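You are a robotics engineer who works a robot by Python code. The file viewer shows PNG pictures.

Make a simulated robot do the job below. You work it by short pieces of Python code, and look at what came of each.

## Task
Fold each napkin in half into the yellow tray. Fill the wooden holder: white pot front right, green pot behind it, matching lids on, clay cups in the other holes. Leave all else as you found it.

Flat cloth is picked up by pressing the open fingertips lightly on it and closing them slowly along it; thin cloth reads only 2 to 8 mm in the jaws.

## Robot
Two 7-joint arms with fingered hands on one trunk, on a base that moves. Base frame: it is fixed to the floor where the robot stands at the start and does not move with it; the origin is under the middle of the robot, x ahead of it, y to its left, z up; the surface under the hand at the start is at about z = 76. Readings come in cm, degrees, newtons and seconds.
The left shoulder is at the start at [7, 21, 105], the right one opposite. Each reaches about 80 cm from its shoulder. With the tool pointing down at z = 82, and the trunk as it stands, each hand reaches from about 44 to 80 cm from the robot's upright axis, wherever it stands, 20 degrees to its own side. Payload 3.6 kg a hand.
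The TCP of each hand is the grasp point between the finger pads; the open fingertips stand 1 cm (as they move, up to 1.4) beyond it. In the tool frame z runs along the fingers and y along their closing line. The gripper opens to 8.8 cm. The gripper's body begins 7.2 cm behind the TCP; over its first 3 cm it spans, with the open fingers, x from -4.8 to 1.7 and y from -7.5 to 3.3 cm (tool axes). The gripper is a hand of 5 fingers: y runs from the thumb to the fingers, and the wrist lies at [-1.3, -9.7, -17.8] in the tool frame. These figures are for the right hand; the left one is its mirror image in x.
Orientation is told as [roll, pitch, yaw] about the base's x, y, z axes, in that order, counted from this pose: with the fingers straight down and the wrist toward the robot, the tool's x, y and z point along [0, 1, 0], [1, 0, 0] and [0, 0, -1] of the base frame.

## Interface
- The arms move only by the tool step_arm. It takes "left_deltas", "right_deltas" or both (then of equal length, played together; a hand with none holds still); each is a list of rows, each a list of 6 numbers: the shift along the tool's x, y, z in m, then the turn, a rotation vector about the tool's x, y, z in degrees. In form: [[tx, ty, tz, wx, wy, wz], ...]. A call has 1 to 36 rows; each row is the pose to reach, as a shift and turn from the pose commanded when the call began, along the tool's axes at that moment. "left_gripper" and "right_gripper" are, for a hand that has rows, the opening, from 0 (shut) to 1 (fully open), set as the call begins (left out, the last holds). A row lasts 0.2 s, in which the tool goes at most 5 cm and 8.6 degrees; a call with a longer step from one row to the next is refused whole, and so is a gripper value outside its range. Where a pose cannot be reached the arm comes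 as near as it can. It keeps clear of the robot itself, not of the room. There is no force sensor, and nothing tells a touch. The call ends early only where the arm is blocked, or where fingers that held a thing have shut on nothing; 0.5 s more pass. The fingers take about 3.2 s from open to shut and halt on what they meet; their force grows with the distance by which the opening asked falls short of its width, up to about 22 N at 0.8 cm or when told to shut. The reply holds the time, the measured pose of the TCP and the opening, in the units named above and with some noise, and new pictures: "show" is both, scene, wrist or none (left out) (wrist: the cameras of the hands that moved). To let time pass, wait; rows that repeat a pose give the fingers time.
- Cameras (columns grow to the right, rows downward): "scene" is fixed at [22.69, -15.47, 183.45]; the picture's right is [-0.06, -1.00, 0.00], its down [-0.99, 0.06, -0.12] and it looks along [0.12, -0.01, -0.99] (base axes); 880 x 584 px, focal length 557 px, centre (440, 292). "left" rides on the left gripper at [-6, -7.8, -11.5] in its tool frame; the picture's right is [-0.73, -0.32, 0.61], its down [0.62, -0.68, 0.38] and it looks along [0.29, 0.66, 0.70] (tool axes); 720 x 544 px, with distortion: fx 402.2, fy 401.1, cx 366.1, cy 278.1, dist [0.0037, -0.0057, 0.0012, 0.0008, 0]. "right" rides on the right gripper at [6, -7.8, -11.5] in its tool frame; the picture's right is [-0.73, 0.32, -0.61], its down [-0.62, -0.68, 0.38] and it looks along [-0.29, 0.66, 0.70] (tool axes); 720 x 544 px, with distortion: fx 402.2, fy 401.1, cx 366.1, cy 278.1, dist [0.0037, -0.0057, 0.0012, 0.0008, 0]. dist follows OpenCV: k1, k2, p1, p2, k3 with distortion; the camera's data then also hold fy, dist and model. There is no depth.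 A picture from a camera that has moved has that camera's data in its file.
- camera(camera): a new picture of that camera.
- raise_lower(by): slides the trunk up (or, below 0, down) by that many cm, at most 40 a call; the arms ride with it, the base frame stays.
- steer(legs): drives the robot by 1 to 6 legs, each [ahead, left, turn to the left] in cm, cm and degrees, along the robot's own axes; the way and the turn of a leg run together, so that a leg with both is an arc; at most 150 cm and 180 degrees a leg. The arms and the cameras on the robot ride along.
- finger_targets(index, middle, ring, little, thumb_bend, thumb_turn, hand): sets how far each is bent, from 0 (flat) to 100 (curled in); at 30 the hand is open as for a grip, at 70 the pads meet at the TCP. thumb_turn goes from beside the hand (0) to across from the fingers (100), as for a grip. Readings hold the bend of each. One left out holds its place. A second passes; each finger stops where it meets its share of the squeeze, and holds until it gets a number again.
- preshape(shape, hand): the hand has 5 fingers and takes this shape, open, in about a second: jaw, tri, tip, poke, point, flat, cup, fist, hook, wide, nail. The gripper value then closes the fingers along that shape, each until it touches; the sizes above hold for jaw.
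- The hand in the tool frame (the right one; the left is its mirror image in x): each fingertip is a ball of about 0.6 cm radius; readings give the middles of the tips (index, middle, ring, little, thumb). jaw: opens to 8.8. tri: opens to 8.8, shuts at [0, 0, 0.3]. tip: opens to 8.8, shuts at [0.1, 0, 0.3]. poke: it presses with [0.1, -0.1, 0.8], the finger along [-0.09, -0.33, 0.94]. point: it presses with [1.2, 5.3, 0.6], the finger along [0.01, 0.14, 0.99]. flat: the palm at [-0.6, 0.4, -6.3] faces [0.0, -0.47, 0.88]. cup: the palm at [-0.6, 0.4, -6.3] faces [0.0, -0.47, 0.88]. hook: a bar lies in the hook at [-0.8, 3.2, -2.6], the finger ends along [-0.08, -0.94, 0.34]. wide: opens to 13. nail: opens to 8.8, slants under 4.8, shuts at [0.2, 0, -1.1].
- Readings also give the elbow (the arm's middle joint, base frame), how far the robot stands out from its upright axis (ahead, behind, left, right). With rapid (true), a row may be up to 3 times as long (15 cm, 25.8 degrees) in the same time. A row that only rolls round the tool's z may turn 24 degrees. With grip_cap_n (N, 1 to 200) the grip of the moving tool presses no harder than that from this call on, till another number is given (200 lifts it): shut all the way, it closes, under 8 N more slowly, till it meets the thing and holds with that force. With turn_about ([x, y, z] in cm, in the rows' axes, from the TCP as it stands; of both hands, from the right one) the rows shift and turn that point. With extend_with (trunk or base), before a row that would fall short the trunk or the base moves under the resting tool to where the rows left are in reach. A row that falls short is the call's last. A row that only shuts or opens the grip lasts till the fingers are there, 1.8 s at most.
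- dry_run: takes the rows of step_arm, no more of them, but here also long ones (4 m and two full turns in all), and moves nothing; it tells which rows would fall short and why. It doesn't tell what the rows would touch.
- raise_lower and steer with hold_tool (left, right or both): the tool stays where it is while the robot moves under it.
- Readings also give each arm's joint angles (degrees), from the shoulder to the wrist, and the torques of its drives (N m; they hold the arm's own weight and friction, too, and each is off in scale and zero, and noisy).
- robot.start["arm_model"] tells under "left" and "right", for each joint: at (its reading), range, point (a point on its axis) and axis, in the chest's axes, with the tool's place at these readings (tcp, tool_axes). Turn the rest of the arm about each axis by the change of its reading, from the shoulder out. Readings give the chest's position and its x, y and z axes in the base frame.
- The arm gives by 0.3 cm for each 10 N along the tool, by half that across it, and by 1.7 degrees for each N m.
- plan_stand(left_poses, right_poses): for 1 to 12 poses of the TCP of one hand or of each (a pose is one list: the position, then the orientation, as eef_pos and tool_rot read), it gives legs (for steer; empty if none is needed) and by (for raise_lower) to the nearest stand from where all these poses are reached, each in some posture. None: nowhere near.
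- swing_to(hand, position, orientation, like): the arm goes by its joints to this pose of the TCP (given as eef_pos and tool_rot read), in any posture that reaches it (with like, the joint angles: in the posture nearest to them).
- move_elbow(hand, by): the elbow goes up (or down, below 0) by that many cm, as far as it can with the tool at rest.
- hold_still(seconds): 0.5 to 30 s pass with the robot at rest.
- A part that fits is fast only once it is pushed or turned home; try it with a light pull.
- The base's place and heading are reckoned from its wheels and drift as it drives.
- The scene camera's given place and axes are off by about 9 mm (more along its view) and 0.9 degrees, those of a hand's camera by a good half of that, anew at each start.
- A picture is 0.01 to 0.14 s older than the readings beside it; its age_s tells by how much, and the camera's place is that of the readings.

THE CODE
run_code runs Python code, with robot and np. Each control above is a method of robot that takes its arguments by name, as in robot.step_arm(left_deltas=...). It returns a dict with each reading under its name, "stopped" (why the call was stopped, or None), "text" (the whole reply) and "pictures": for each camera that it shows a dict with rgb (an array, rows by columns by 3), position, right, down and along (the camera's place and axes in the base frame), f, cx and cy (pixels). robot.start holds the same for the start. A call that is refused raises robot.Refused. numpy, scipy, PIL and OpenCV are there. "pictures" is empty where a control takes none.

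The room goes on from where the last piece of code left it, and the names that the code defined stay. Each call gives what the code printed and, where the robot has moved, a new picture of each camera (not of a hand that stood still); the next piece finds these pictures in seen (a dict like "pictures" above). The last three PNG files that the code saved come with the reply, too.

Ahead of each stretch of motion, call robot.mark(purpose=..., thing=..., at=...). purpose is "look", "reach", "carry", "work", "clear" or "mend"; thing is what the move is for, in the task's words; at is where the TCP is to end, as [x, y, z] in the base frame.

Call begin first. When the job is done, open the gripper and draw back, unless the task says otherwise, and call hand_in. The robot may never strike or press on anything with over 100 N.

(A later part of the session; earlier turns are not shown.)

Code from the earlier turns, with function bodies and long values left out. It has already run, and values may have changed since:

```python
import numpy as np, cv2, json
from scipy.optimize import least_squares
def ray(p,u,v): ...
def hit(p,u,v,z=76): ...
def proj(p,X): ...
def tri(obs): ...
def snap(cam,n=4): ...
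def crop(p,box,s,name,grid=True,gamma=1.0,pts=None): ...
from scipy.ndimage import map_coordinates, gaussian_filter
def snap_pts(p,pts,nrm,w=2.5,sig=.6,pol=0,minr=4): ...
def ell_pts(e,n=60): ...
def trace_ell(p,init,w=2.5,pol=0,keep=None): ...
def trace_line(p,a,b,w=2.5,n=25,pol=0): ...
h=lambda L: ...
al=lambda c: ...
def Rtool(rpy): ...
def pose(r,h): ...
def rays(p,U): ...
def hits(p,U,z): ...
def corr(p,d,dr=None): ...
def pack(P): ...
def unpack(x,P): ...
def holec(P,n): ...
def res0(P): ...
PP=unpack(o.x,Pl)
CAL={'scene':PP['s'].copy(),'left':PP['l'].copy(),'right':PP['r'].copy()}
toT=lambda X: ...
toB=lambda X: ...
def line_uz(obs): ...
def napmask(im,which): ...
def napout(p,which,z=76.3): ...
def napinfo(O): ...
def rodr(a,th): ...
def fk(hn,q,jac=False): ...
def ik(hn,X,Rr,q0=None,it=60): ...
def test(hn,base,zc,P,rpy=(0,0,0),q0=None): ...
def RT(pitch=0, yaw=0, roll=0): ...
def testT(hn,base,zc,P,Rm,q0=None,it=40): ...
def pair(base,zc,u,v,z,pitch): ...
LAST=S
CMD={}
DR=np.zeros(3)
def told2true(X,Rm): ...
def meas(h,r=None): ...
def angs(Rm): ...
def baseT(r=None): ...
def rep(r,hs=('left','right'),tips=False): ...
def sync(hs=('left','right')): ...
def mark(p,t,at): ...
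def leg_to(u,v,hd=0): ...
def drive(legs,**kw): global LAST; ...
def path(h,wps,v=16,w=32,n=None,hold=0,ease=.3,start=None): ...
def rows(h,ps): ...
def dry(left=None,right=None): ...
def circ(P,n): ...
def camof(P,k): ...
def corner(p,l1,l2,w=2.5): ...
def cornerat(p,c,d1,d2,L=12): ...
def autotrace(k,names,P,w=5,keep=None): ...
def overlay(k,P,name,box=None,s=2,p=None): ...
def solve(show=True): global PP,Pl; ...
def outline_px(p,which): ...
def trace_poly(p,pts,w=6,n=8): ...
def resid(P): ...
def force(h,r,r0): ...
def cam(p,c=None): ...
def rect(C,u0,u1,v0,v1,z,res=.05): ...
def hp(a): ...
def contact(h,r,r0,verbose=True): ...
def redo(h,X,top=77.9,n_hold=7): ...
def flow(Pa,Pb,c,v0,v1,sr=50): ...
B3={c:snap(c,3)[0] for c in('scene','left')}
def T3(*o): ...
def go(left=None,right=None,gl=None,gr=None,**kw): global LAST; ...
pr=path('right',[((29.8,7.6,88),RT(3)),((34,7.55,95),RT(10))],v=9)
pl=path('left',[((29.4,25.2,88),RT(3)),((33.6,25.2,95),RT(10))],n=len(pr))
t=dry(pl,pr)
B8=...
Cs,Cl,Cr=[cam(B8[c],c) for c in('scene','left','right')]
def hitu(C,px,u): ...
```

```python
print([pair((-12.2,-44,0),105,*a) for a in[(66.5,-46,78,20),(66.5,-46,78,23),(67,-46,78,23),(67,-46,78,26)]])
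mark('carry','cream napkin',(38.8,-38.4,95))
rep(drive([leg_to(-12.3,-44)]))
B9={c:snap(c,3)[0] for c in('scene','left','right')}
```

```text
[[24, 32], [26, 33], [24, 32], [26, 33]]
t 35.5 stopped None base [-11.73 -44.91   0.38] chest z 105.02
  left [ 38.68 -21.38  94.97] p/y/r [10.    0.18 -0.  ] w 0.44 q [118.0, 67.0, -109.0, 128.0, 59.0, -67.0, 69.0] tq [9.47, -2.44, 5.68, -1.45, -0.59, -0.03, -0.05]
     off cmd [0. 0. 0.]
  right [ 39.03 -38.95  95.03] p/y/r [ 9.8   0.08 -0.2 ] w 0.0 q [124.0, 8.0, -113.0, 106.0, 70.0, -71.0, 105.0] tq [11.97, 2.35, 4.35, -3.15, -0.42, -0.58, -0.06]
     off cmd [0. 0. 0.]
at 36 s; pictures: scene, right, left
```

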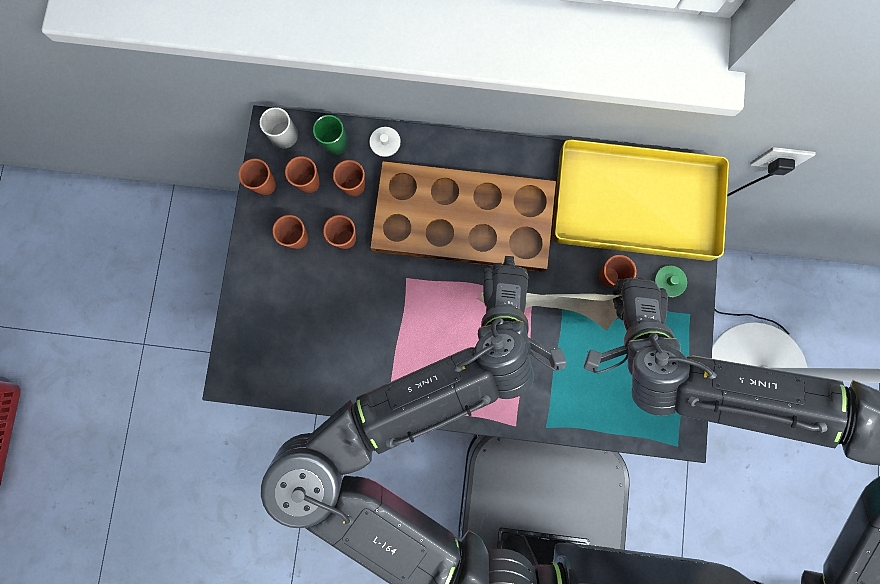

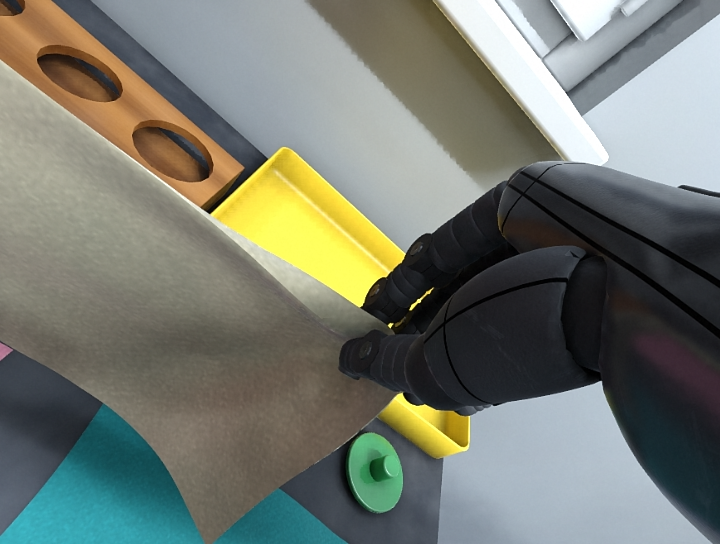

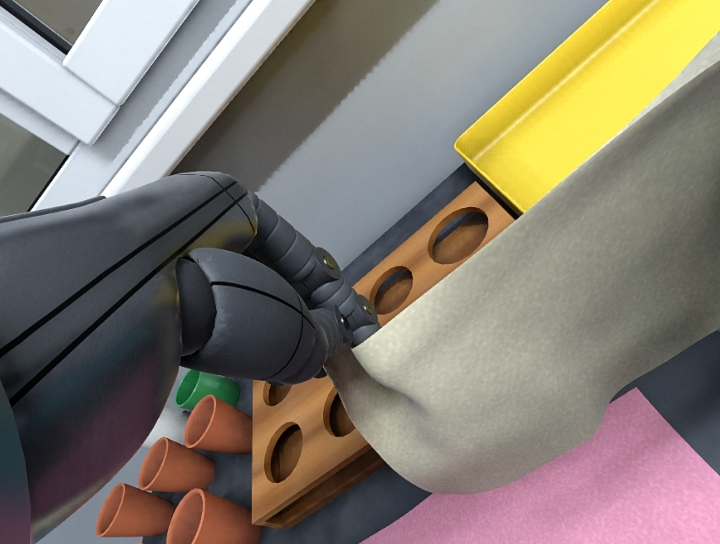

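```python
OBJ={n:(np.array(circ(PP,n)[0]),circ(PP,n)[1],circ(PP,n)[2]) for n in ['hF%d'%i for i in range(4)]+['hB%d'%i for i in range(4)]+['c%d'%i for i in range(6)]+['white','green','wlid','glid']}
def cpts(o,n=40):
    cc,z,rad=o;t=np.linspace(0,2*np.pi,n,endpoint=False);return np.c_[cc[0]+rad*np.cos(t),cc[1]+rad*np.sin(t),np.full(n,z)]
def gradim(p,sig):
    g=gaussian_filter(p['rgb'].astype(np.float32),(sig,sig,0));return np.sqrt((cv2.Sobel(g,cv2.CV_32F,1,0)**2+cv2.Sobel(g,cv2.CV_32F,0,1)**2).sum(2))
def localize(views,rng=2.0,setdr=True):
    # views: list of (picture, camera name, [circle names])
    Xs=[np.vstack([cpts(OBJ[n]) for n in ns]) for p,c,ns in views]
    def score(d,G):
        t=0
        for (p,c,ns),X,g in zip(views,Xs,G):
            uv=proj(corr(p,CAL[c],d),X);t+=np.sqrt(map_coordinates(g,[uv[:,1],uv[:,0]],order=1)+1e-9).sum()
        return t
    G=[gradim(p,2) for p,c,ns in views];best=max(((score(DR+[a,b,0],G),a,b) for a in np.arange(-rng,rng+.01,.2) for b in np.arange(-rng,rng+.01,.2)))
    d=DR+[best[1],best[2],0]
    for w in(5,3,1.5):
        obs=[]
        for p,c,ns in views:
            C=corr(p,CAL[c],d)
            for n in ns:
                uv=proj(C,cpts(OBJ[n],48));t=np.roll(uv,-1,0)-np.roll(uv,1,0);nn=np.c_[t[:,1],-t[:,0]];nn/=np.linalg.norm(nn,axis=1)[:,None]
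                nn*=np.sign(((uv-uv.mean(0))*nn).sum(1))[:,None]
                Q=snap_pts(p,uv,nn,w,pol=1 if n[0]=='h' else -1)
                if len(Q)>5: obs.append((p,c,n,Q))
        def f(x):
            R=[]
            for p,c,n,Q in obs:
                C=corr(p,CAL[c],x);X,t=hits(C,Q,OBJ[n][1]);R.append((np.linalg.norm(X[:,:2]-OBJ[n][0],axis=1)-OBJ[n][2])/t*402)
            return np.concatenate(R+[(x-DR)/3])
        o=least_squares(f,d,loss='cauchy');d=o.x
    print('drift',d,'sd',np.sqrt(np.diag(np.linalg.inv(o.jac.T@o.jac))),'median px',np.median(abs(o.fun)).round(2))
    if setdr:
        old={h:CMD[h] for h in CMD};m0={h:meas(h) for h in CMD};DR[:]=d
        for h in CMD:
            m1=meas(h);CMD[h]=(old[h][0]+m1[0]-m0[h][0],m1[1]@m0[h][1].T@old[h][1])
    return d
def over(p,c,name,box=None,s=2,extra=None,gamma=.8):
    C=cam(p,c);pts=[]
    for X in [cpts(o) for o in OBJ.values()]+([toB(e) for e in extra] if extra else []):
        if ((X-C['position'])@C['along']).min()>3:
            uv=proj(C,X)
            if abs(uv).max()<1000: pts+=list(uv)
    crop(C,box or(0,0,C['rgb'].shape[1],C['rgb'].shape[0]),s,name,pts=pts,gamma=gamma)
localize([(B9['left'],'left',['hB3','hB2','hF0','c2','c1']),(B9['right'],'right',['hB3','hB2','glid'])])
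def rectpts(u0,u1,v0,v1,z,n=30): 
    t=np.linspace(0,1,n);return np.vstack([np.c_[u0+(u1-u0)*t,0*t+v,0*t+z] for v in(v0,v1)]+[np.c_[0*t+u,v0+(v1-v0)*t,0*t+z] for u in(u0,u1)])
tr=rectpts(51.2,71.1,-29.7,-61.6,80)
over(B9['left'],'left','a.png',extra=[tr]);over(B9['right'],'right','b.png',extra=[tr])
rep(LAST)
Cs,Cl,Cr=[cam(B9[c],c) for c in('scene','left','right')]
print('corner',T3((Cr,211,543),(Cs,606,330)))
print('tray corner',T3((Cr,286,148),(Cl,456,145),(Cs,566,141.5)))
```

```text
drift [0.43 1.11 0.26] sd [0.01 0.01 0.02] median px 0.25
t 35.5 stopped None base [-11.83 -44.01   0.36] chest z 105.02
  left [ 38.59 -20.5   94.97] p/y/r [10.    0.16 -0.  ] w 0.44 q [118.0, 67.0, -109.0, 128.0, 59.0, -67.0, 69.0] tq [9.47, -2.44, 5.68, -1.45, -0.59, -0.03, -0.05]
     off cmd [ 0. -0. -0.]
  right [ 38.94 -38.07  95.03] p/y/r [ 9.8   0.06 -0.2 ] w 0.0 q [124.0, 8.0, -113.0, 106.0, 70.0, -71.0, 105.0] tq [11.97, 2.35, 4.35, -3.15, -0.42, -0.58, -0.06]
     off cmd [ 0.  0. -0.]
corner (array([ 34.52, -39.3 ,  85.36]), array([0.01, 0.01]))
tray corner (array([ 70.67, -29.93,  79.73]), array([0.1 , 0.11, 0.05]))
at 36 s; pictures: a.png, b.png
```

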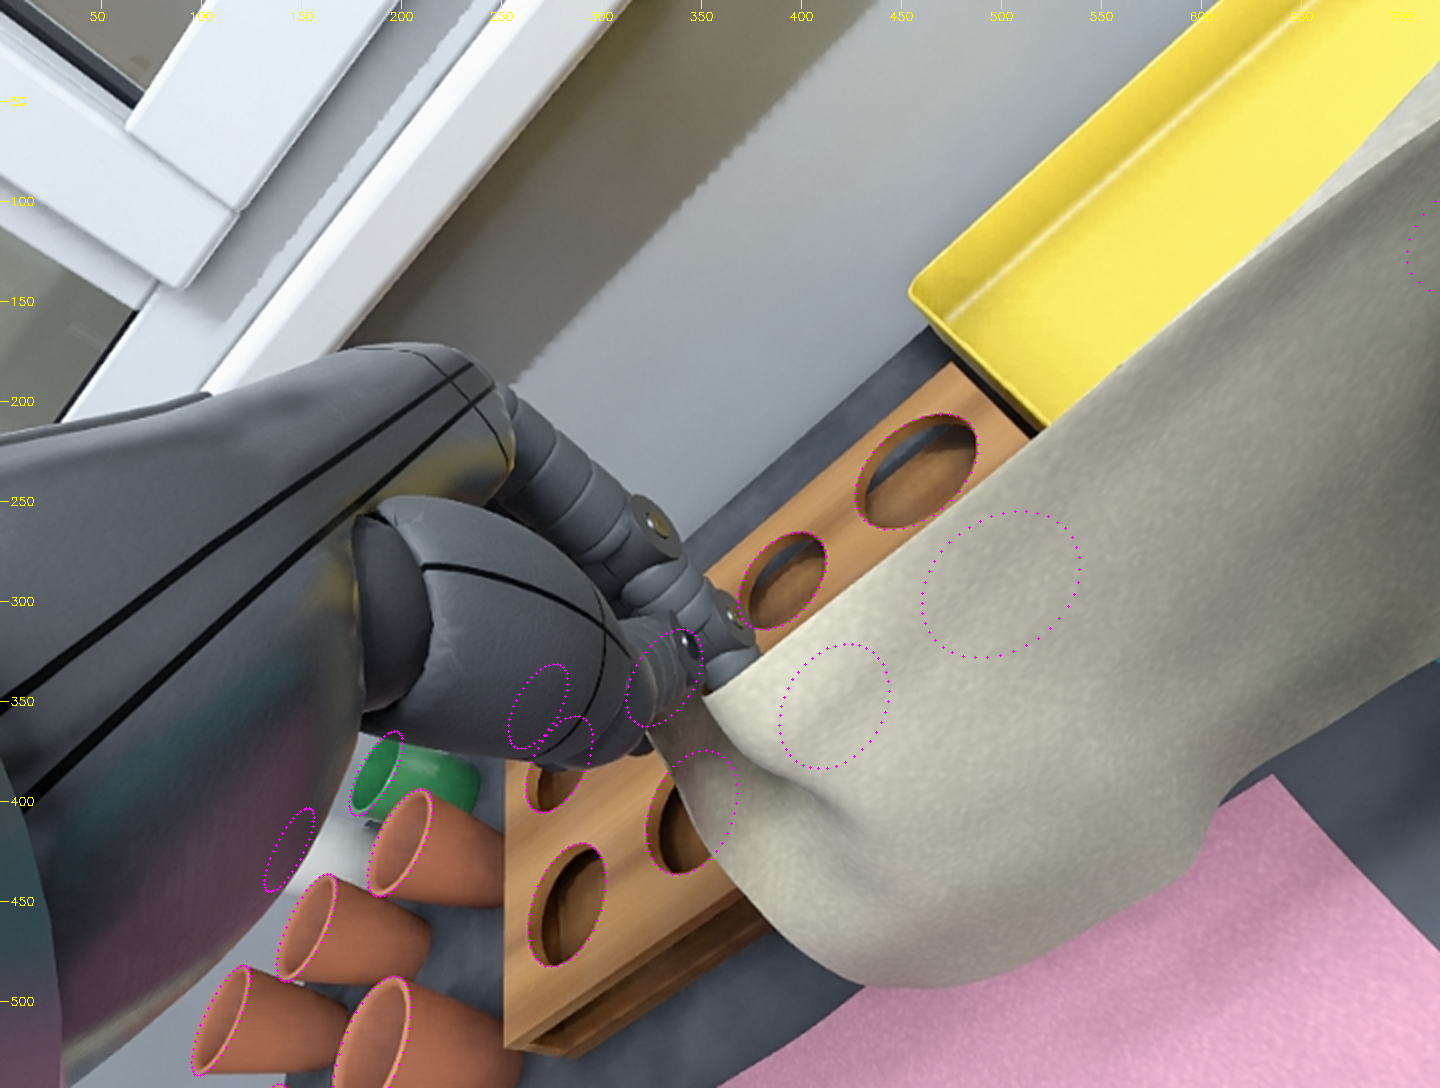

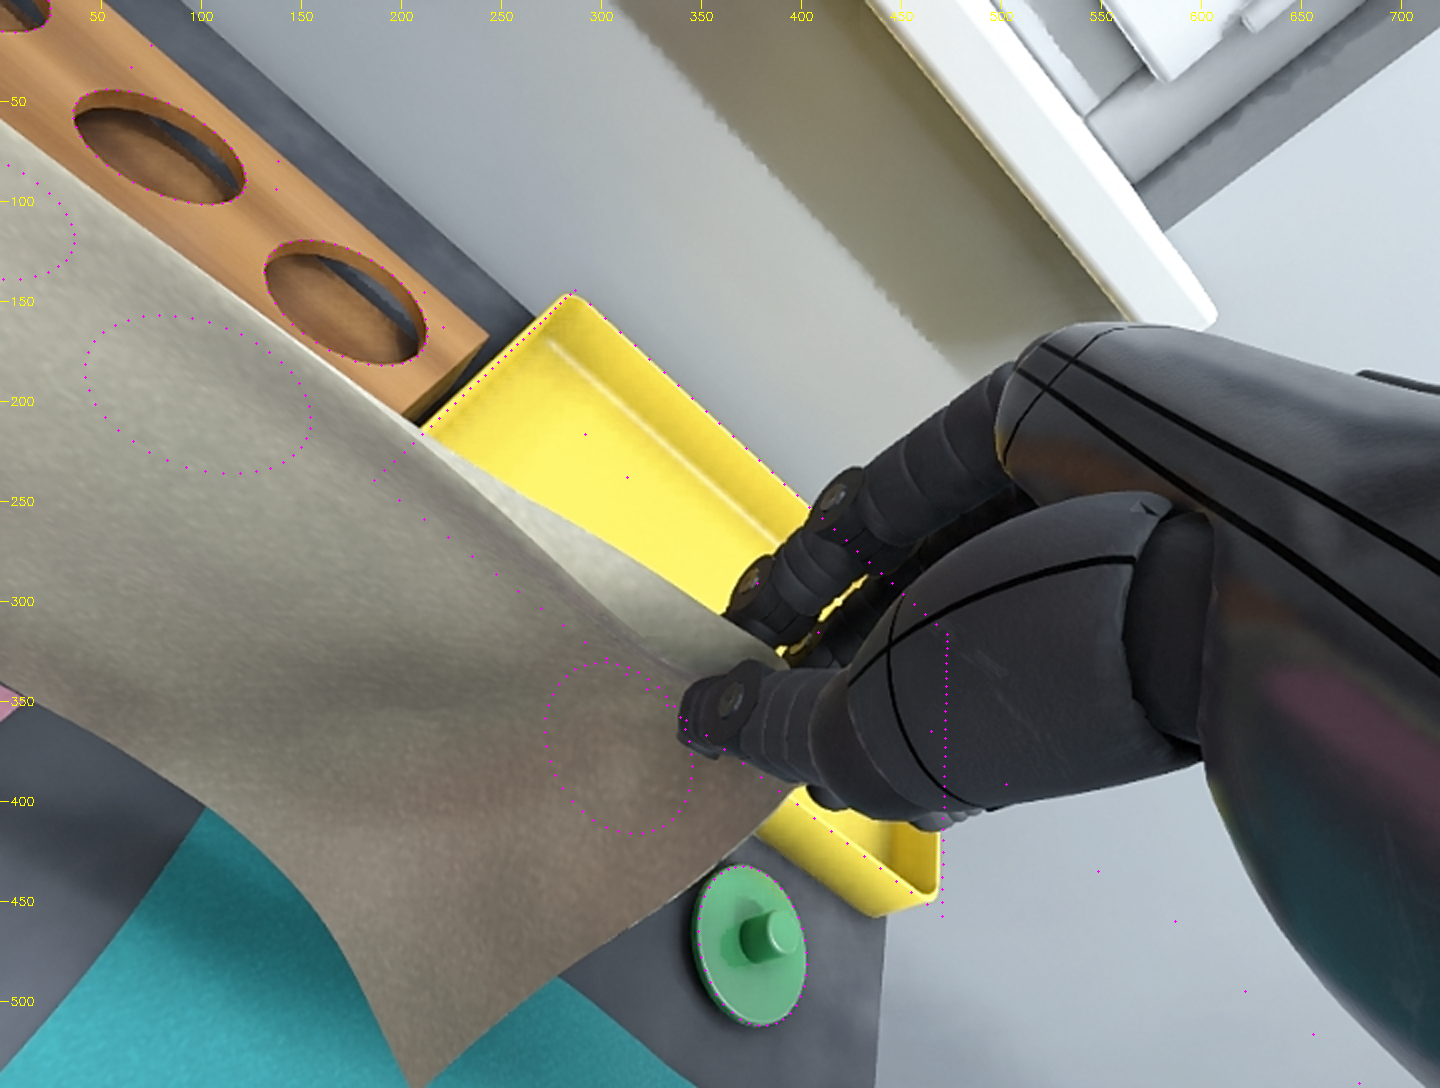

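```python
def two(wps,vl,vr,du=0,**kw):
    pr=path('right',[((u,v+vr,z),RT(p)) for u,v,z,p in wps],**kw)
    kw2={k:v for k,v in kw.items() if k in('ease','hold')}
    # left follows the same centre path, so the spacing stays fixed
    pl=[(p+[du,vl-vr,0],q) for p,q in pr]
    return pl,pr
vl,vr,du=8.75,-8.75,-.35
mark('carry','cream napkin',(53.3,-54.9,90.5))
pl,pr=two([(41.5,-35,98,10),(50,-45.5,98.3,6),(53,-46.1,95.5,2),(53.3,-46.1,90.5,0)],vl,vr,du,v=12)
t=dry(pl,pr);print(t,len(pl))
if t.startswith('every'):
    rep(go(pl,pr))
    B={c:snap(c,3)[0] for c in('scene','left','right')}
    crop(B['scene'],(540,120,760,290),5,'c.png',gamma=1.0)
```

```text
every row is in reach
left fingertips at the last pose, as now bent (base frame): [[44.4, -47.6, 90.6], [47.0, -46.8, 90.2], [46.1, -45.2, 90.5], [46.4, -44.0, 91.5], [46.4, -47.3, 91.1]]
right fingertips at the last pose, as now bent (base frame): [[43.0, -64.2, 90.2], [42.2, -65.5, 90.2], [41.6, -66.8, 90.5], [41.6, -68.1, 91.5], [41.9, -64.2, 90.2]] 18
t 40.0 stopped None base [-11.83 -44.01   0.36] chest z 105.02
  left [ 52.97 -37.61  90.52] p/y/r [ 0.1   0.06 -0.  ] w 0.44 q [104.0, 22.0, -105.0, 79.0, 71.0, -64.0, 65.0] tq [16.55, 0.9, 5.54, -1.59, -0.54, 0.01, 0.01]
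     off cmd [ 0.02 -0.26  0.02]
  right [ 53.4  -55.06  90.51] p/y/r [ 0.3   0.16 -0.1 ] w 0.0 q [112.0, 25.0, -118.0, 82.0, 79.0, -54.0, 64.0] tq [14.88, 0.26, 5.36, -2.69, -0.51, 0.01, 0.01]
     off cmd [ 0.1  -0.21  0.01]
  !! ["left joints allow a turn about the tool's z of: [90.0, -60.0]", "right joints allow a turn about the tool's z of: [70.0, -90.0]"]
at 40 s; pictures: scene, right, left, c.png
```

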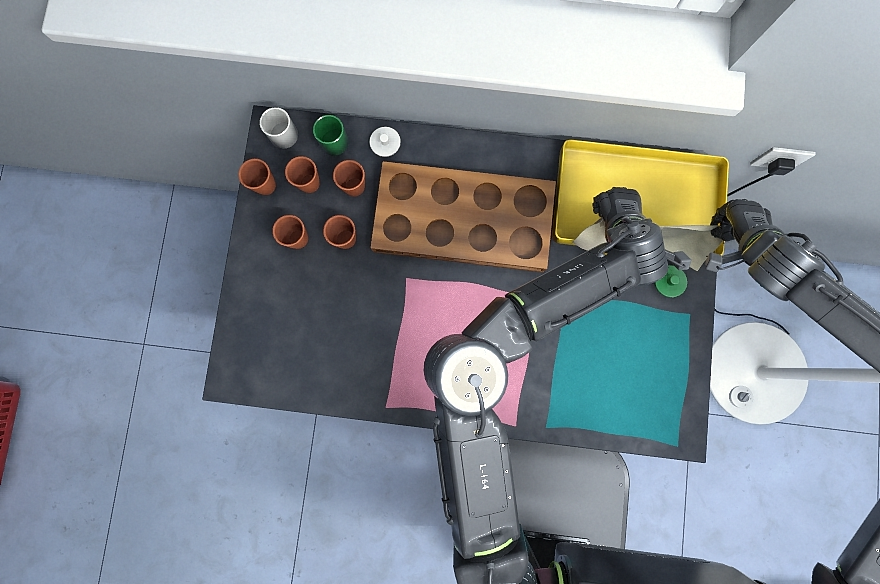

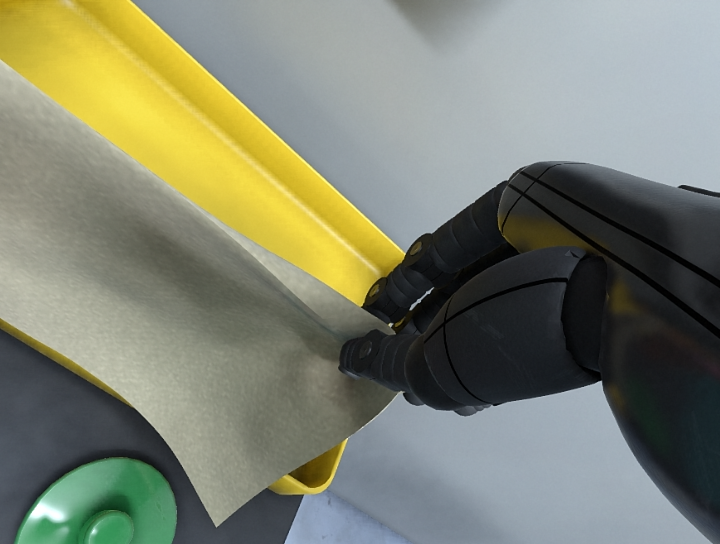

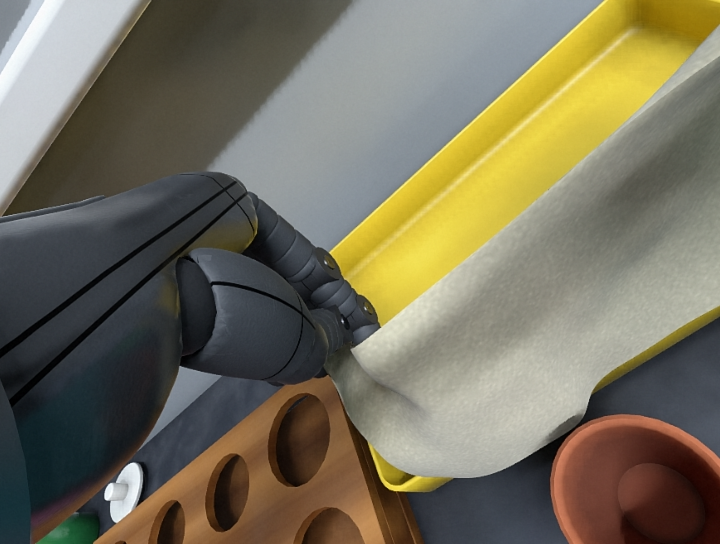

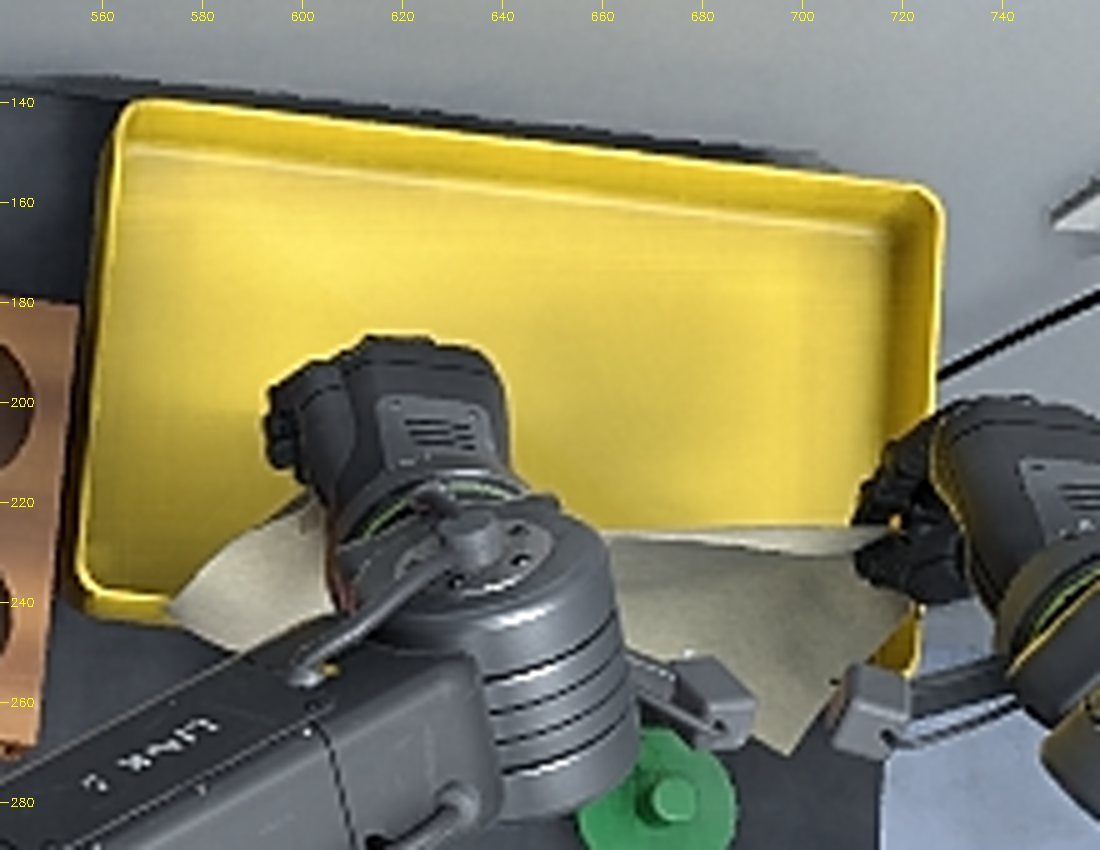

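```python
mark('work','cream napkin',(67.2,-54.8,78.4))
pl,pr=two([(57,-46.0,88.6,5),(62,-46.0,84.6,13),(65.5,-46,80.8,19),(67.2,-46,78.4,22)],vl,vr,du,v=8)
t=dry(pl,pr);print(t,len(pl))
if t.startswith('every'):
    rep(go(pl,pr))
    B={c:snap(c,3)[0] for c in('scene','left','right')}
    crop(B['scene'],(540,120,760,290),5,'c.png',gamma=1.0)
```

```text
every row is in reach
left fingertips at the last pose, as now bent (base frame): [[58.1, -50.0, 78.3], [60.7, -49.2, 78.8], [59.8, -47.6, 78.7], [59.7, -46.3, 79.6], [59.8, -49.6, 79.5]]
right fingertips at the last pose, as now bent (base frame): [[56.8, -66.6, 78.4], [56.0, -67.9, 78.2], [55.3, -69.2, 78.3], [54.9, -70.4, 79.3], [55.7, -66.6, 78.0]] 17
t 45.4 stopped None base [-11.83 -44.01   0.36] chest z 105.06
  left [ 66.8  -37.34  78.39] p/y/r [22.   -0.04  0.4 ] w 0.44 q [82.0, 2.0, -111.0, 34.0, 44.0, -31.0, 73.0] tq [19.32, 1.9, 3.12, -1.52, -0.32, -0.1, -0.06]
     off cmd [-0.05 -0.09 -0.01]
  right [ 67.25 -54.78  78.42] p/y/r [22.1  -0.34  0.1 ] w 0.0 q [85.0, 7.0, -119.0, 38.0, 47.0, -27.0, 77.0] tq [18.13, 1.29, 3.21, -2.87, -0.32, -0.23, 0.01]
     off cmd [ 0.05 -0.03  0.02]
  !! ["left joints allow a turn about the tool's z of: [10.0, -20.0]", "right joints allow a turn about the tool's z of: [30.0, -10.0]"]
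at 46 s; pictures: scene, right, left, c.png
```

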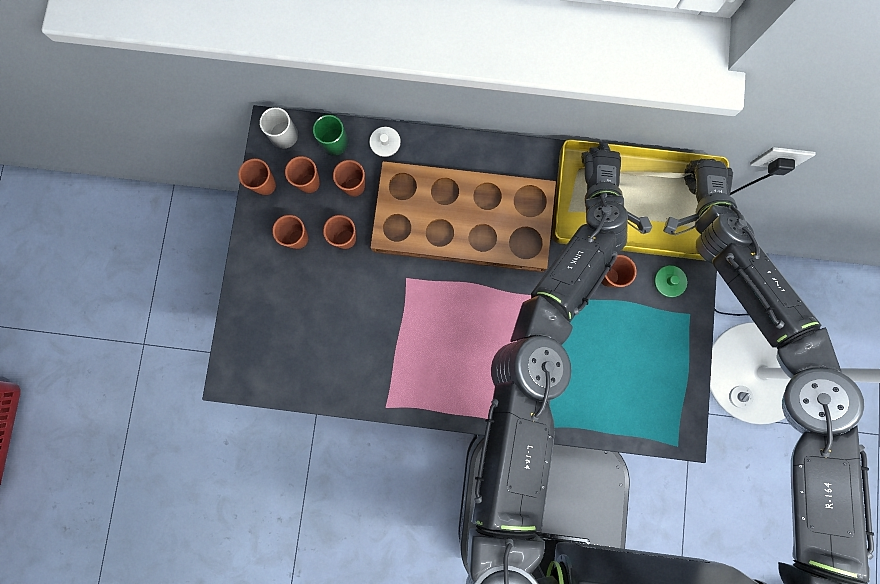

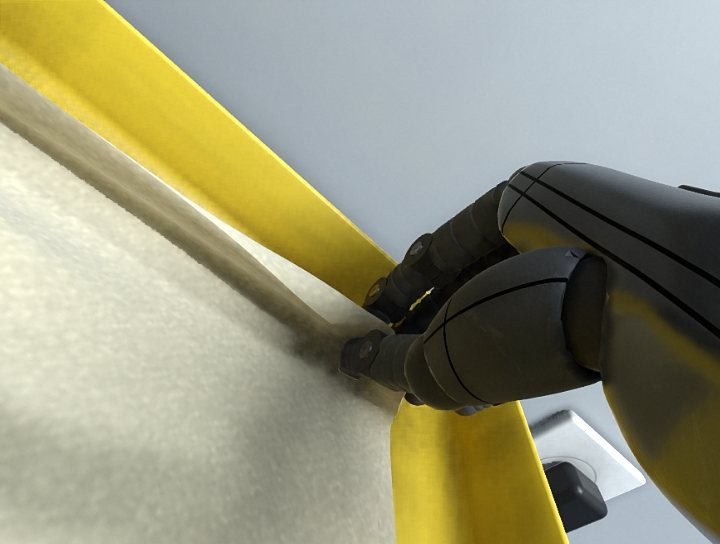

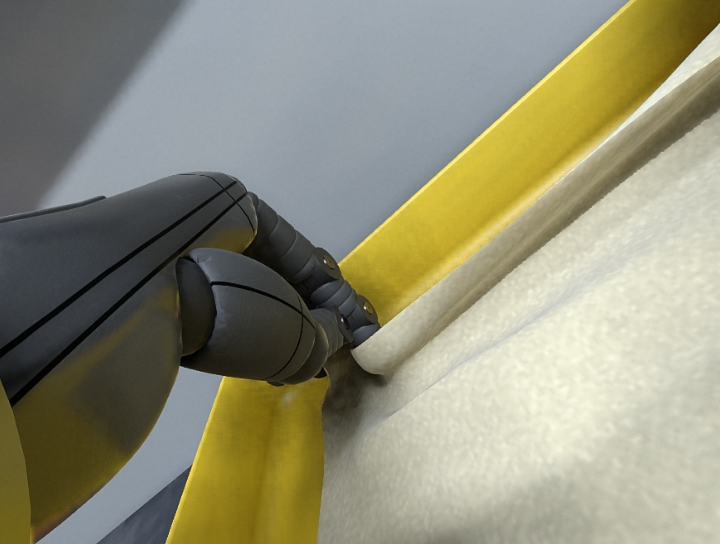

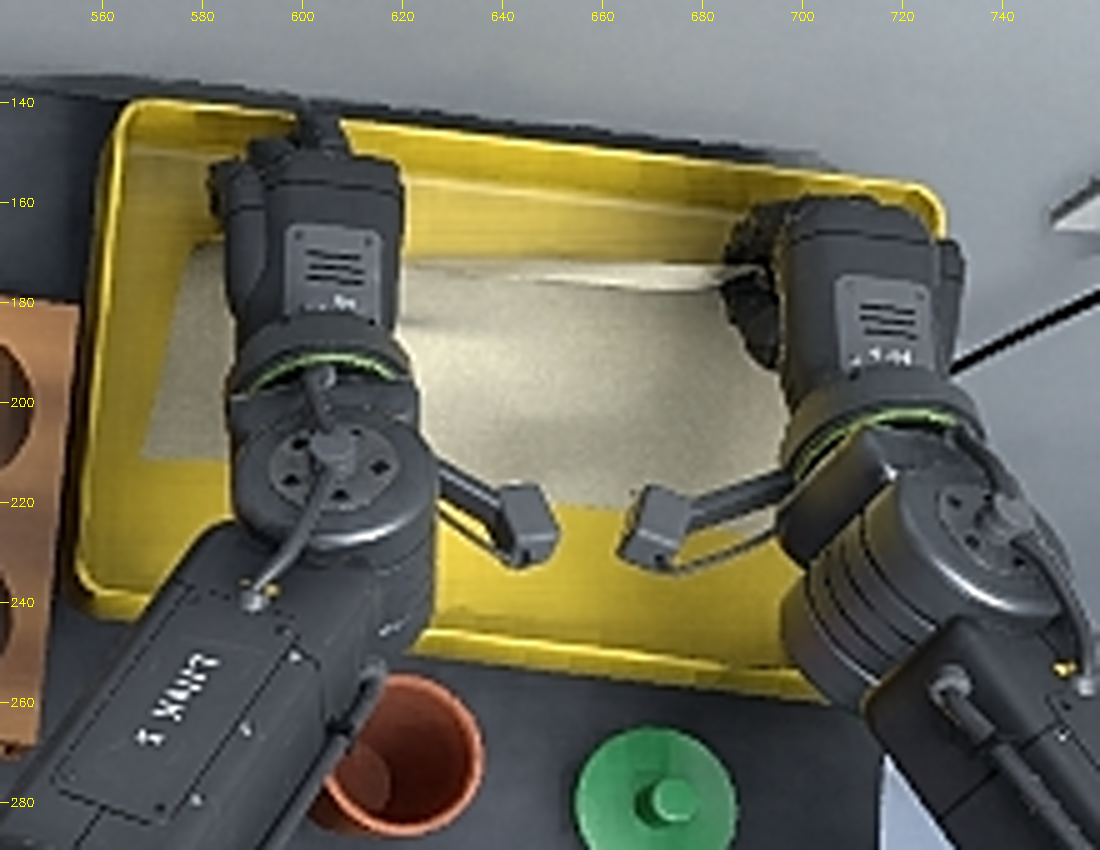

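```python
mark('clear','cream napkin',(65,-54.8,84))
pl,pr=two([(67.2,-46,79.2,21),(66.5,-46,82,20),(65,-46,84.5,18)],vl,vr,du,v=5)
pl=[CMD['left']]*4+pl;pr=[CMD['right']]*4+pr
rep(go(pl,pr,.32,.32),tips=True)
B={c:snap(c,3)[0] for c in('scene','left','right')}
crop(B['scene'],(540,120,760,290),5,'c.png',gamma=1.0)
```

```text
t 50.5 stopped None base [-11.83 -44.01   0.36] chest z 105.02
  left [ 64.61 -37.3   84.53] p/y/r [18.    0.06  0.  ] w 2.7 q [92.0, 10.0, -110.0, 52.0, 52.0, -41.0, 70.0] tq [18.37, 0.21, 4.83, -1.39, -0.31, 0.27, 0.02]
     off cmd [-0.04 -0.05  0.03]
     tips [[-0.45, 1.99, 0.34], [0.93, 1.91, 0.34], [2.38, 2.09, 0.06], [3.61, 2.23, -1.0], [0.03, -2.13, 0.28]] [57.0, 57.0, 57.0, 57.0, 59.0, 100.0]
  right [ 65.01 -54.87  84.55] p/y/r [18.3  -0.14  0.1 ] w 2.89 q [96.0, 14.0, -118.0, 54.0, 56.0, -36.0, 72.0] tq [16.77, -0.61, 5.04, -2.62, -0.26, 0.3, 0.01]
     off cmd [ 0.01 -0.12  0.05]
     tips [[0.47, 2.03, 0.29], [-1.03, 1.99, 0.36], [-2.37, 2.0, -0.07], [-3.6, 2.32, -1.02], [-0.03, -2.12, 0.17]] [57.0, 58.0, 57.0, 57.0, 56.0, 100.0]
  !! ["left joints allow a turn about the tool's z of: [20.0, -40.0]", "right joints allow a turn about the tool's z of: [40.0, -10.0]"]
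at 50 s; pictures: scene, right, left, c.png
```

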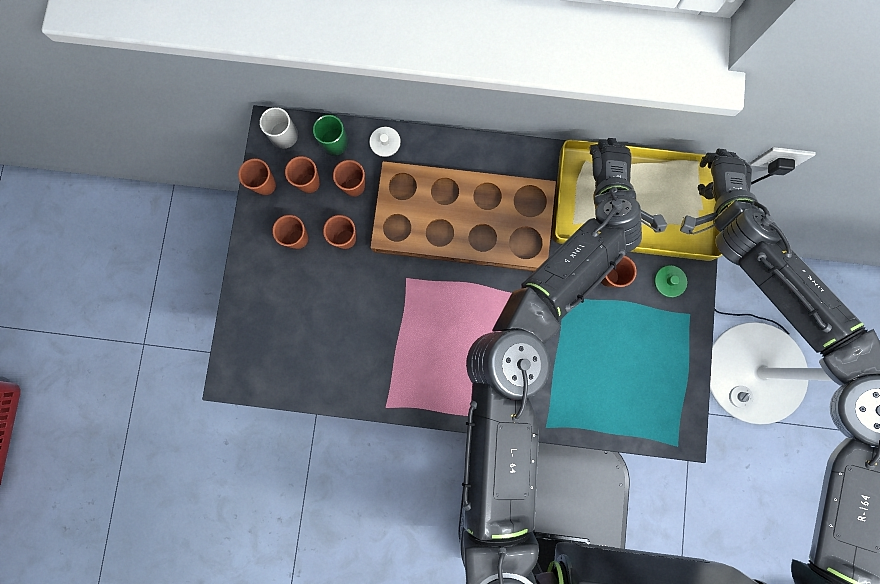

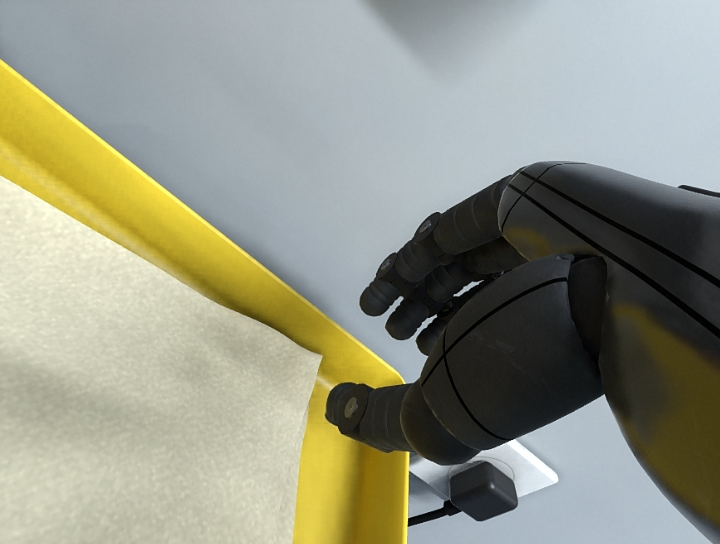

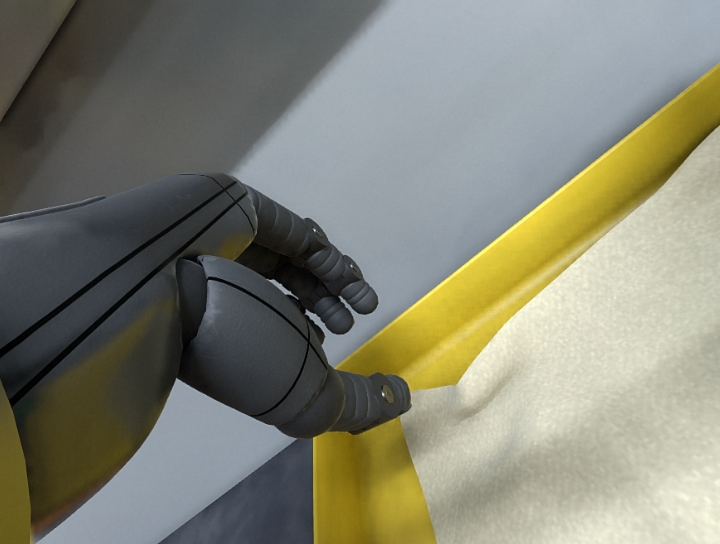

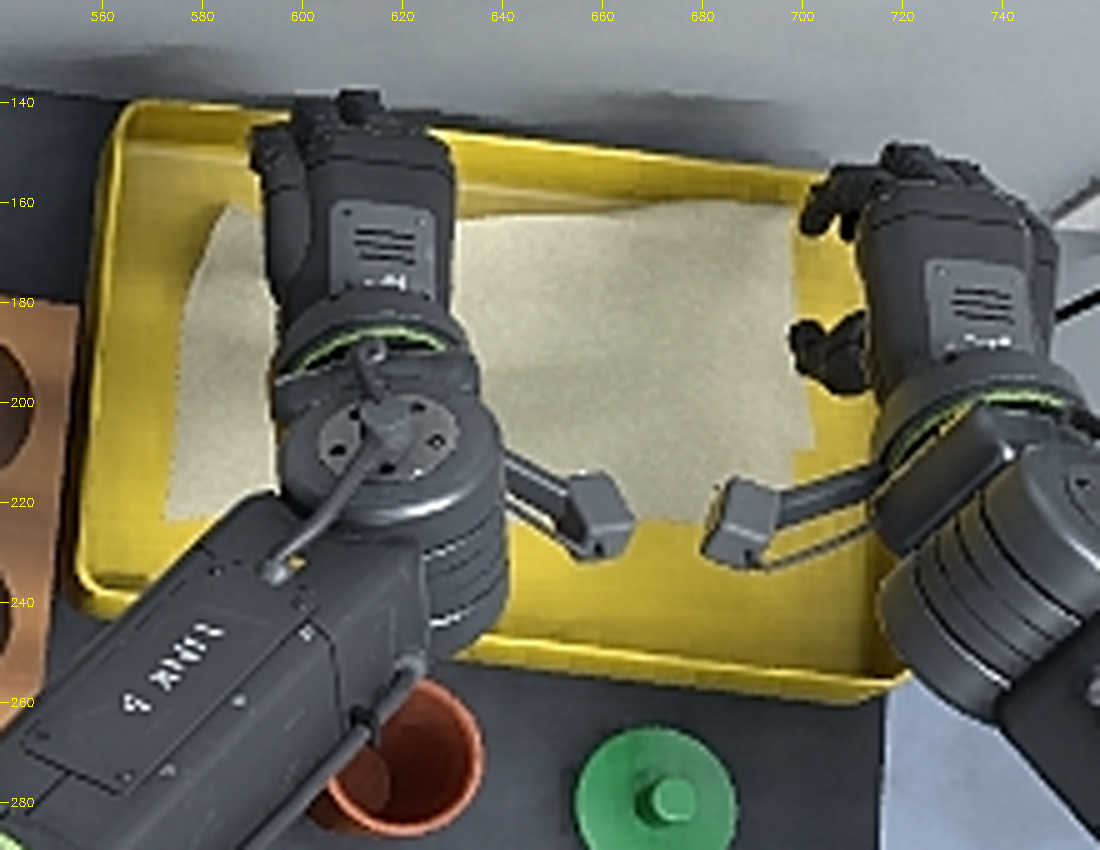

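```python
napinfo(napout(cam(B3['scene'],'scene'),'teal',76.1));print('now');napinfo(napout(cam(B8['scene'],'scene'),'teal',76.1))
mark('reach','teal napkin',(28.1,-55.3,76.87))
def app(h,v0,u1,v1): return path(h,[((58,v0+(v1-v0)*.2,88),RT(12)),((40,v0+(v1-v0)*.8,87.5),RT(3)),((30,v1,82),RT(0)),((u1,v1,78),RT(-.2))],v=20,n=15)
pl=app('left',-37.3,28.4,-35.5);pr=app('right',-54.9,28.1,-55.3)
pl+=path('left',[((28.4,-35.5,76.87),RT(-.2))],n=3,start=pl[-1],ease=.2);pr+=path('right',[((28.1,-55.3,76.87),RT(-.2))],n=3,start=pr[-1],ease=.2)
t=dry(pl,pr);print(t,len(pl))
if t.startswith('every'):
    rep(go(pl,pr,.85,.85,grip_cap_n=200),tips=True)
    T0={c:snap(c,3)[0] for c in('scene','left','right')}
    crop(T0['scene'],(540,120,760,290),5,'c.png',gamma=1.0)
```

```text
corners FL,FR,NR,NL [[40.8, -33.1], [40.3, -57.5], [15.6, -56.7], [15.8, -32.4]]
  v -56.5 u 15.5..40.4 mid 27.95
  v -52.7 u 16.0..40.5 mid 28.25
  v -49.0 u 16.2..41.0 mid 28.62
  v -45.2 u 16.3..41.3 mid 28.81
  v -41.4 u 16.4..41.2 mid 28.82
  v -37.6 u 16.4..40.9 mid 28.67
  v -33.8 u 16.0..40.9 mid 28.42
  sides at mid -57.9 -32.7
now
 corners FL,FR,NR,NL [[40.8, -33.1], [40.5, -57.3], [15.6, -56.7], [16.6, -35.6]]
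  v -56.5 u 15.5..40.4 mid 27.95
  v -52.7 u 16.0..40.5 mid 28.25
  v -49.0 u 16.2..41.0 mid 28.62
  v -45.2 u 16.3..41.3 mid 28.81
  v -41.5 u 16.4..41.2 mid 28.82
  v -37.8 u 16.5..40.8 mid 28.62
  v -34.0 u 18.3..40.9 mid 29.58
  sides at mid -57.9 -32.7
every row is in reach
left fingertips at the last pose, as now bent (base frame): [[23.1, -41.9, 76.5], [23.3, -40.6, 76.5], [23.7, -39.2, 76.8], [24.0, -37.9, 77.9], [19.1, -40.7, 76.6]]
right fingertips at the last pose, as now bent (base frame): [[19.4, -60.3, 76.5], [19.2, -61.8, 76.5], [18.9, -63.1, 76.8], [19.0, -64.4, 77.9], [15.3, -60.1, 76.6]] 18
t 54.7 stopped None base [-11.83 -44.01   0.36] chest z 105.02
  left [ 28.31 -35.57  77.  ] p/y/r [-0.   -0.04  0.3 ] w 7.62 q [104.0, 30.0, -128.0, 136.0, 39.0, -75.0, 120.0] tq [10.52, -0.36, 3.85, 0.7, -0.23, -0.05, 0.02]
     off cmd [-0.09 -0.07  0.13]
     tips [[-0.53, 4.24, 0.37], [0.96, 4.34, 0.33], [2.24, 4.33, -0.03], [3.6, 4.31, -1.36], [-0.05, -4.41, 0.29]] [36.0, 36.0, 36.0, 37.0, 34.0, 98.0]
  right [ 28.02 -55.36  76.99] p/y/r [ 0.2  -0.14  0.1 ] w 7.41 q [102.0, 38.0, -127.0, 139.0, 35.0, -76.0, 115.0] tq [8.85, -0.99, 3.54, 0.52, -0.05, -0.02, 0.04]
     off cmd [-0.08 -0.06  0.12]
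     tips [[0.53, 4.27, 0.29], [-0.86, 4.44, 0.31], [-2.32, 4.46, 0.13], [-3.52, 4.4, -1.36], [0.02, -4.4, 0.27]] [36.0, 36.0, 36.0, 36.0, 37.0, 98.0]
  !! ["left joints allow a turn about the tool's z of: [60.0, -90.0]", "right joints allow a turn about the tool's z of: [80.0, -60.0]"]
at 55 s; pictures: scene, right, left, c.png
```

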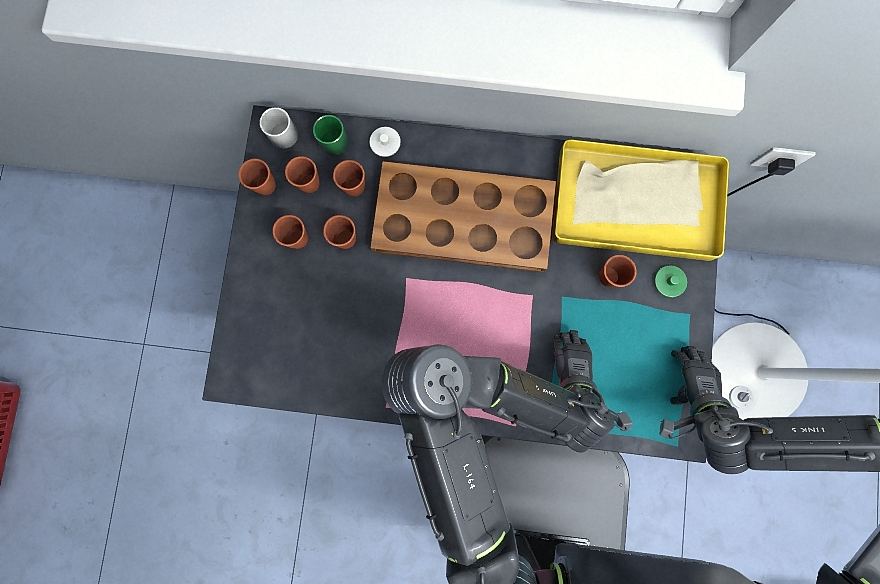

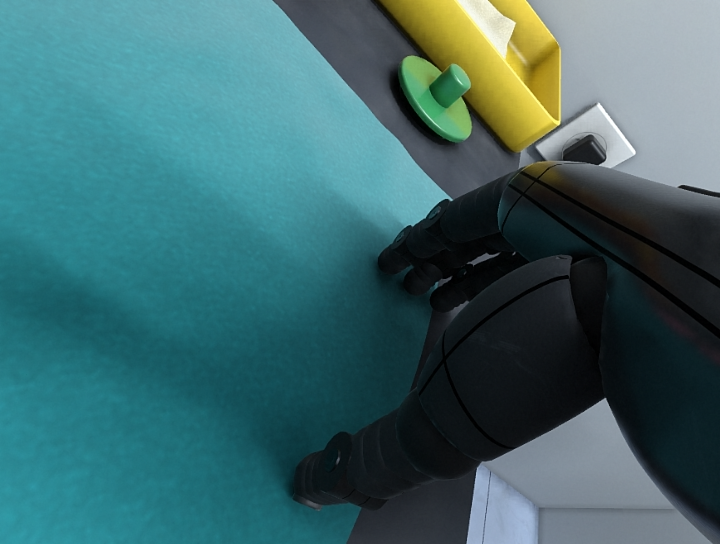

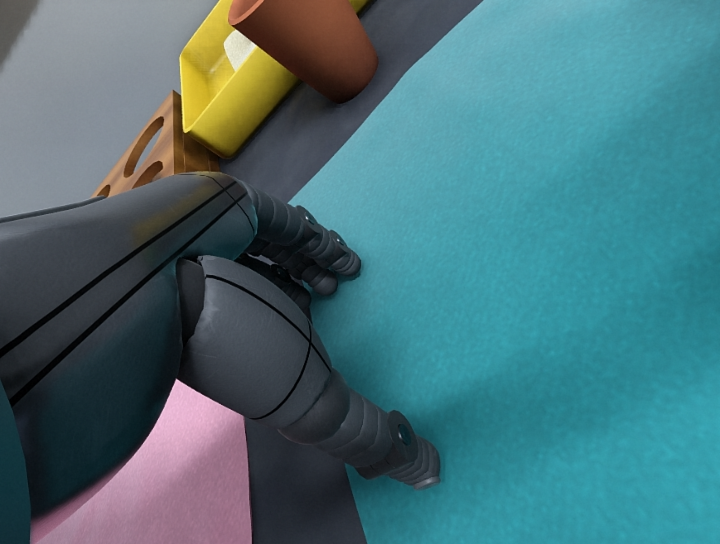

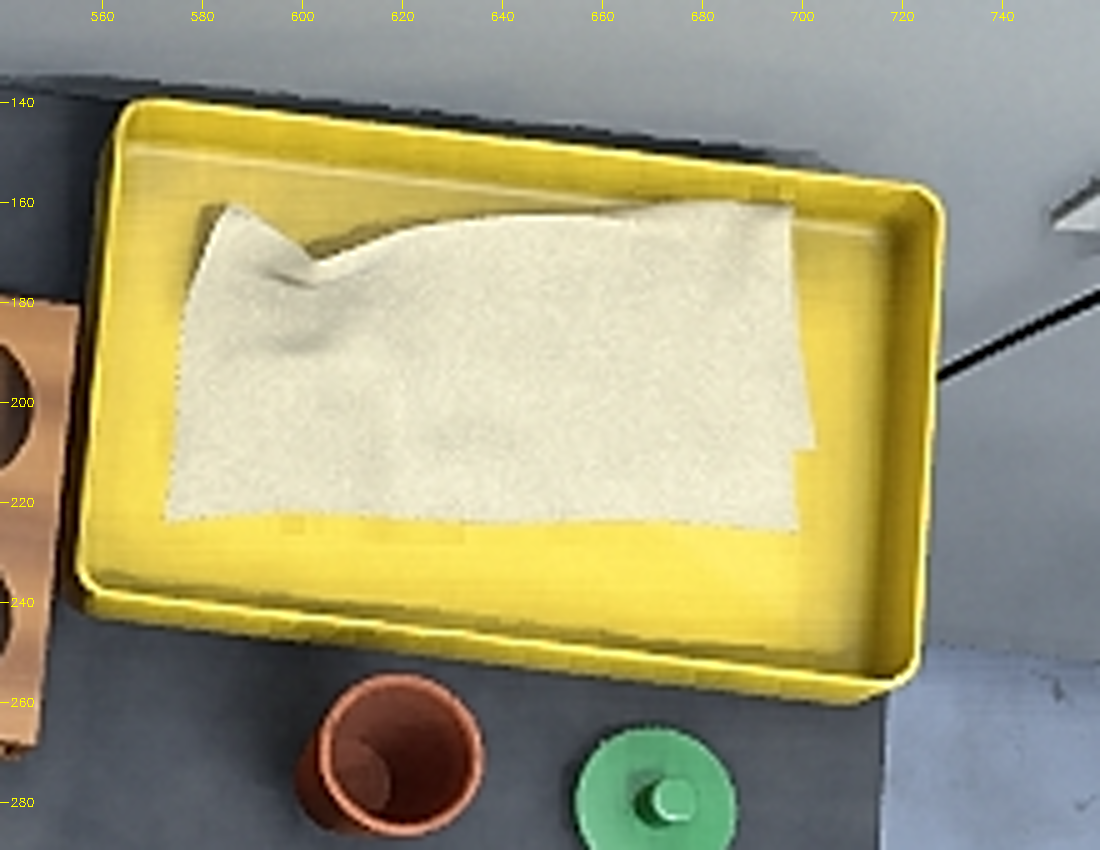

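```python
Cs=cam(T0['scene'],'scene');Cl,Cr=cam(B['left']),cam(B['right']);Dl,Dr=cam(T0['left']),cam(T0['right'])
print('fold right end',T3((Cs,698,161),(Cr,322,355),(Dr,515,23)))
print('dent',T3((Cs,602,171.5),(Cl,456,385)))
print('left end',T3((Cs,585,160.5),(Cl,400,392)))
print(toT(hits(Cs,[(573,223.5),(699,225.5),(702.5,209.5),(640,223),(640,163),(576,182)],76.8)[0]))
crop(B['left'],(340,100,720,544),3,'a.png',gamma=1.8)
crop(T0['left'],(170,0,330,170),7,'b.png',gamma=1.5)
crop(T0['scene'],(565,145,715,235),10,'c.png',gamma=2.5)
```

```text
fold right end (array([ 70.53, -56.32,  78.2 ]), array([0.01, 0.03, 0.03]))
dent (array([ 65.93, -37.74,  78.67]), array([0.03, 0.03]))
left end (array([ 68.04, -34.41,  78.15]), array([0.1, 0.1]))
[[ 55.39 -33.47  76.8 ]
 [ 58.01 -57.97  76.8 ]
 [ 61.32 -58.44  76.8 ]
 [ 57.1  -46.48  76.8 ]
 [ 69.31 -45.52  76.8 ]
 [ 63.86 -33.27  76.8 ]]
at 55 s; pictures: a.png, b.png, c.png
```

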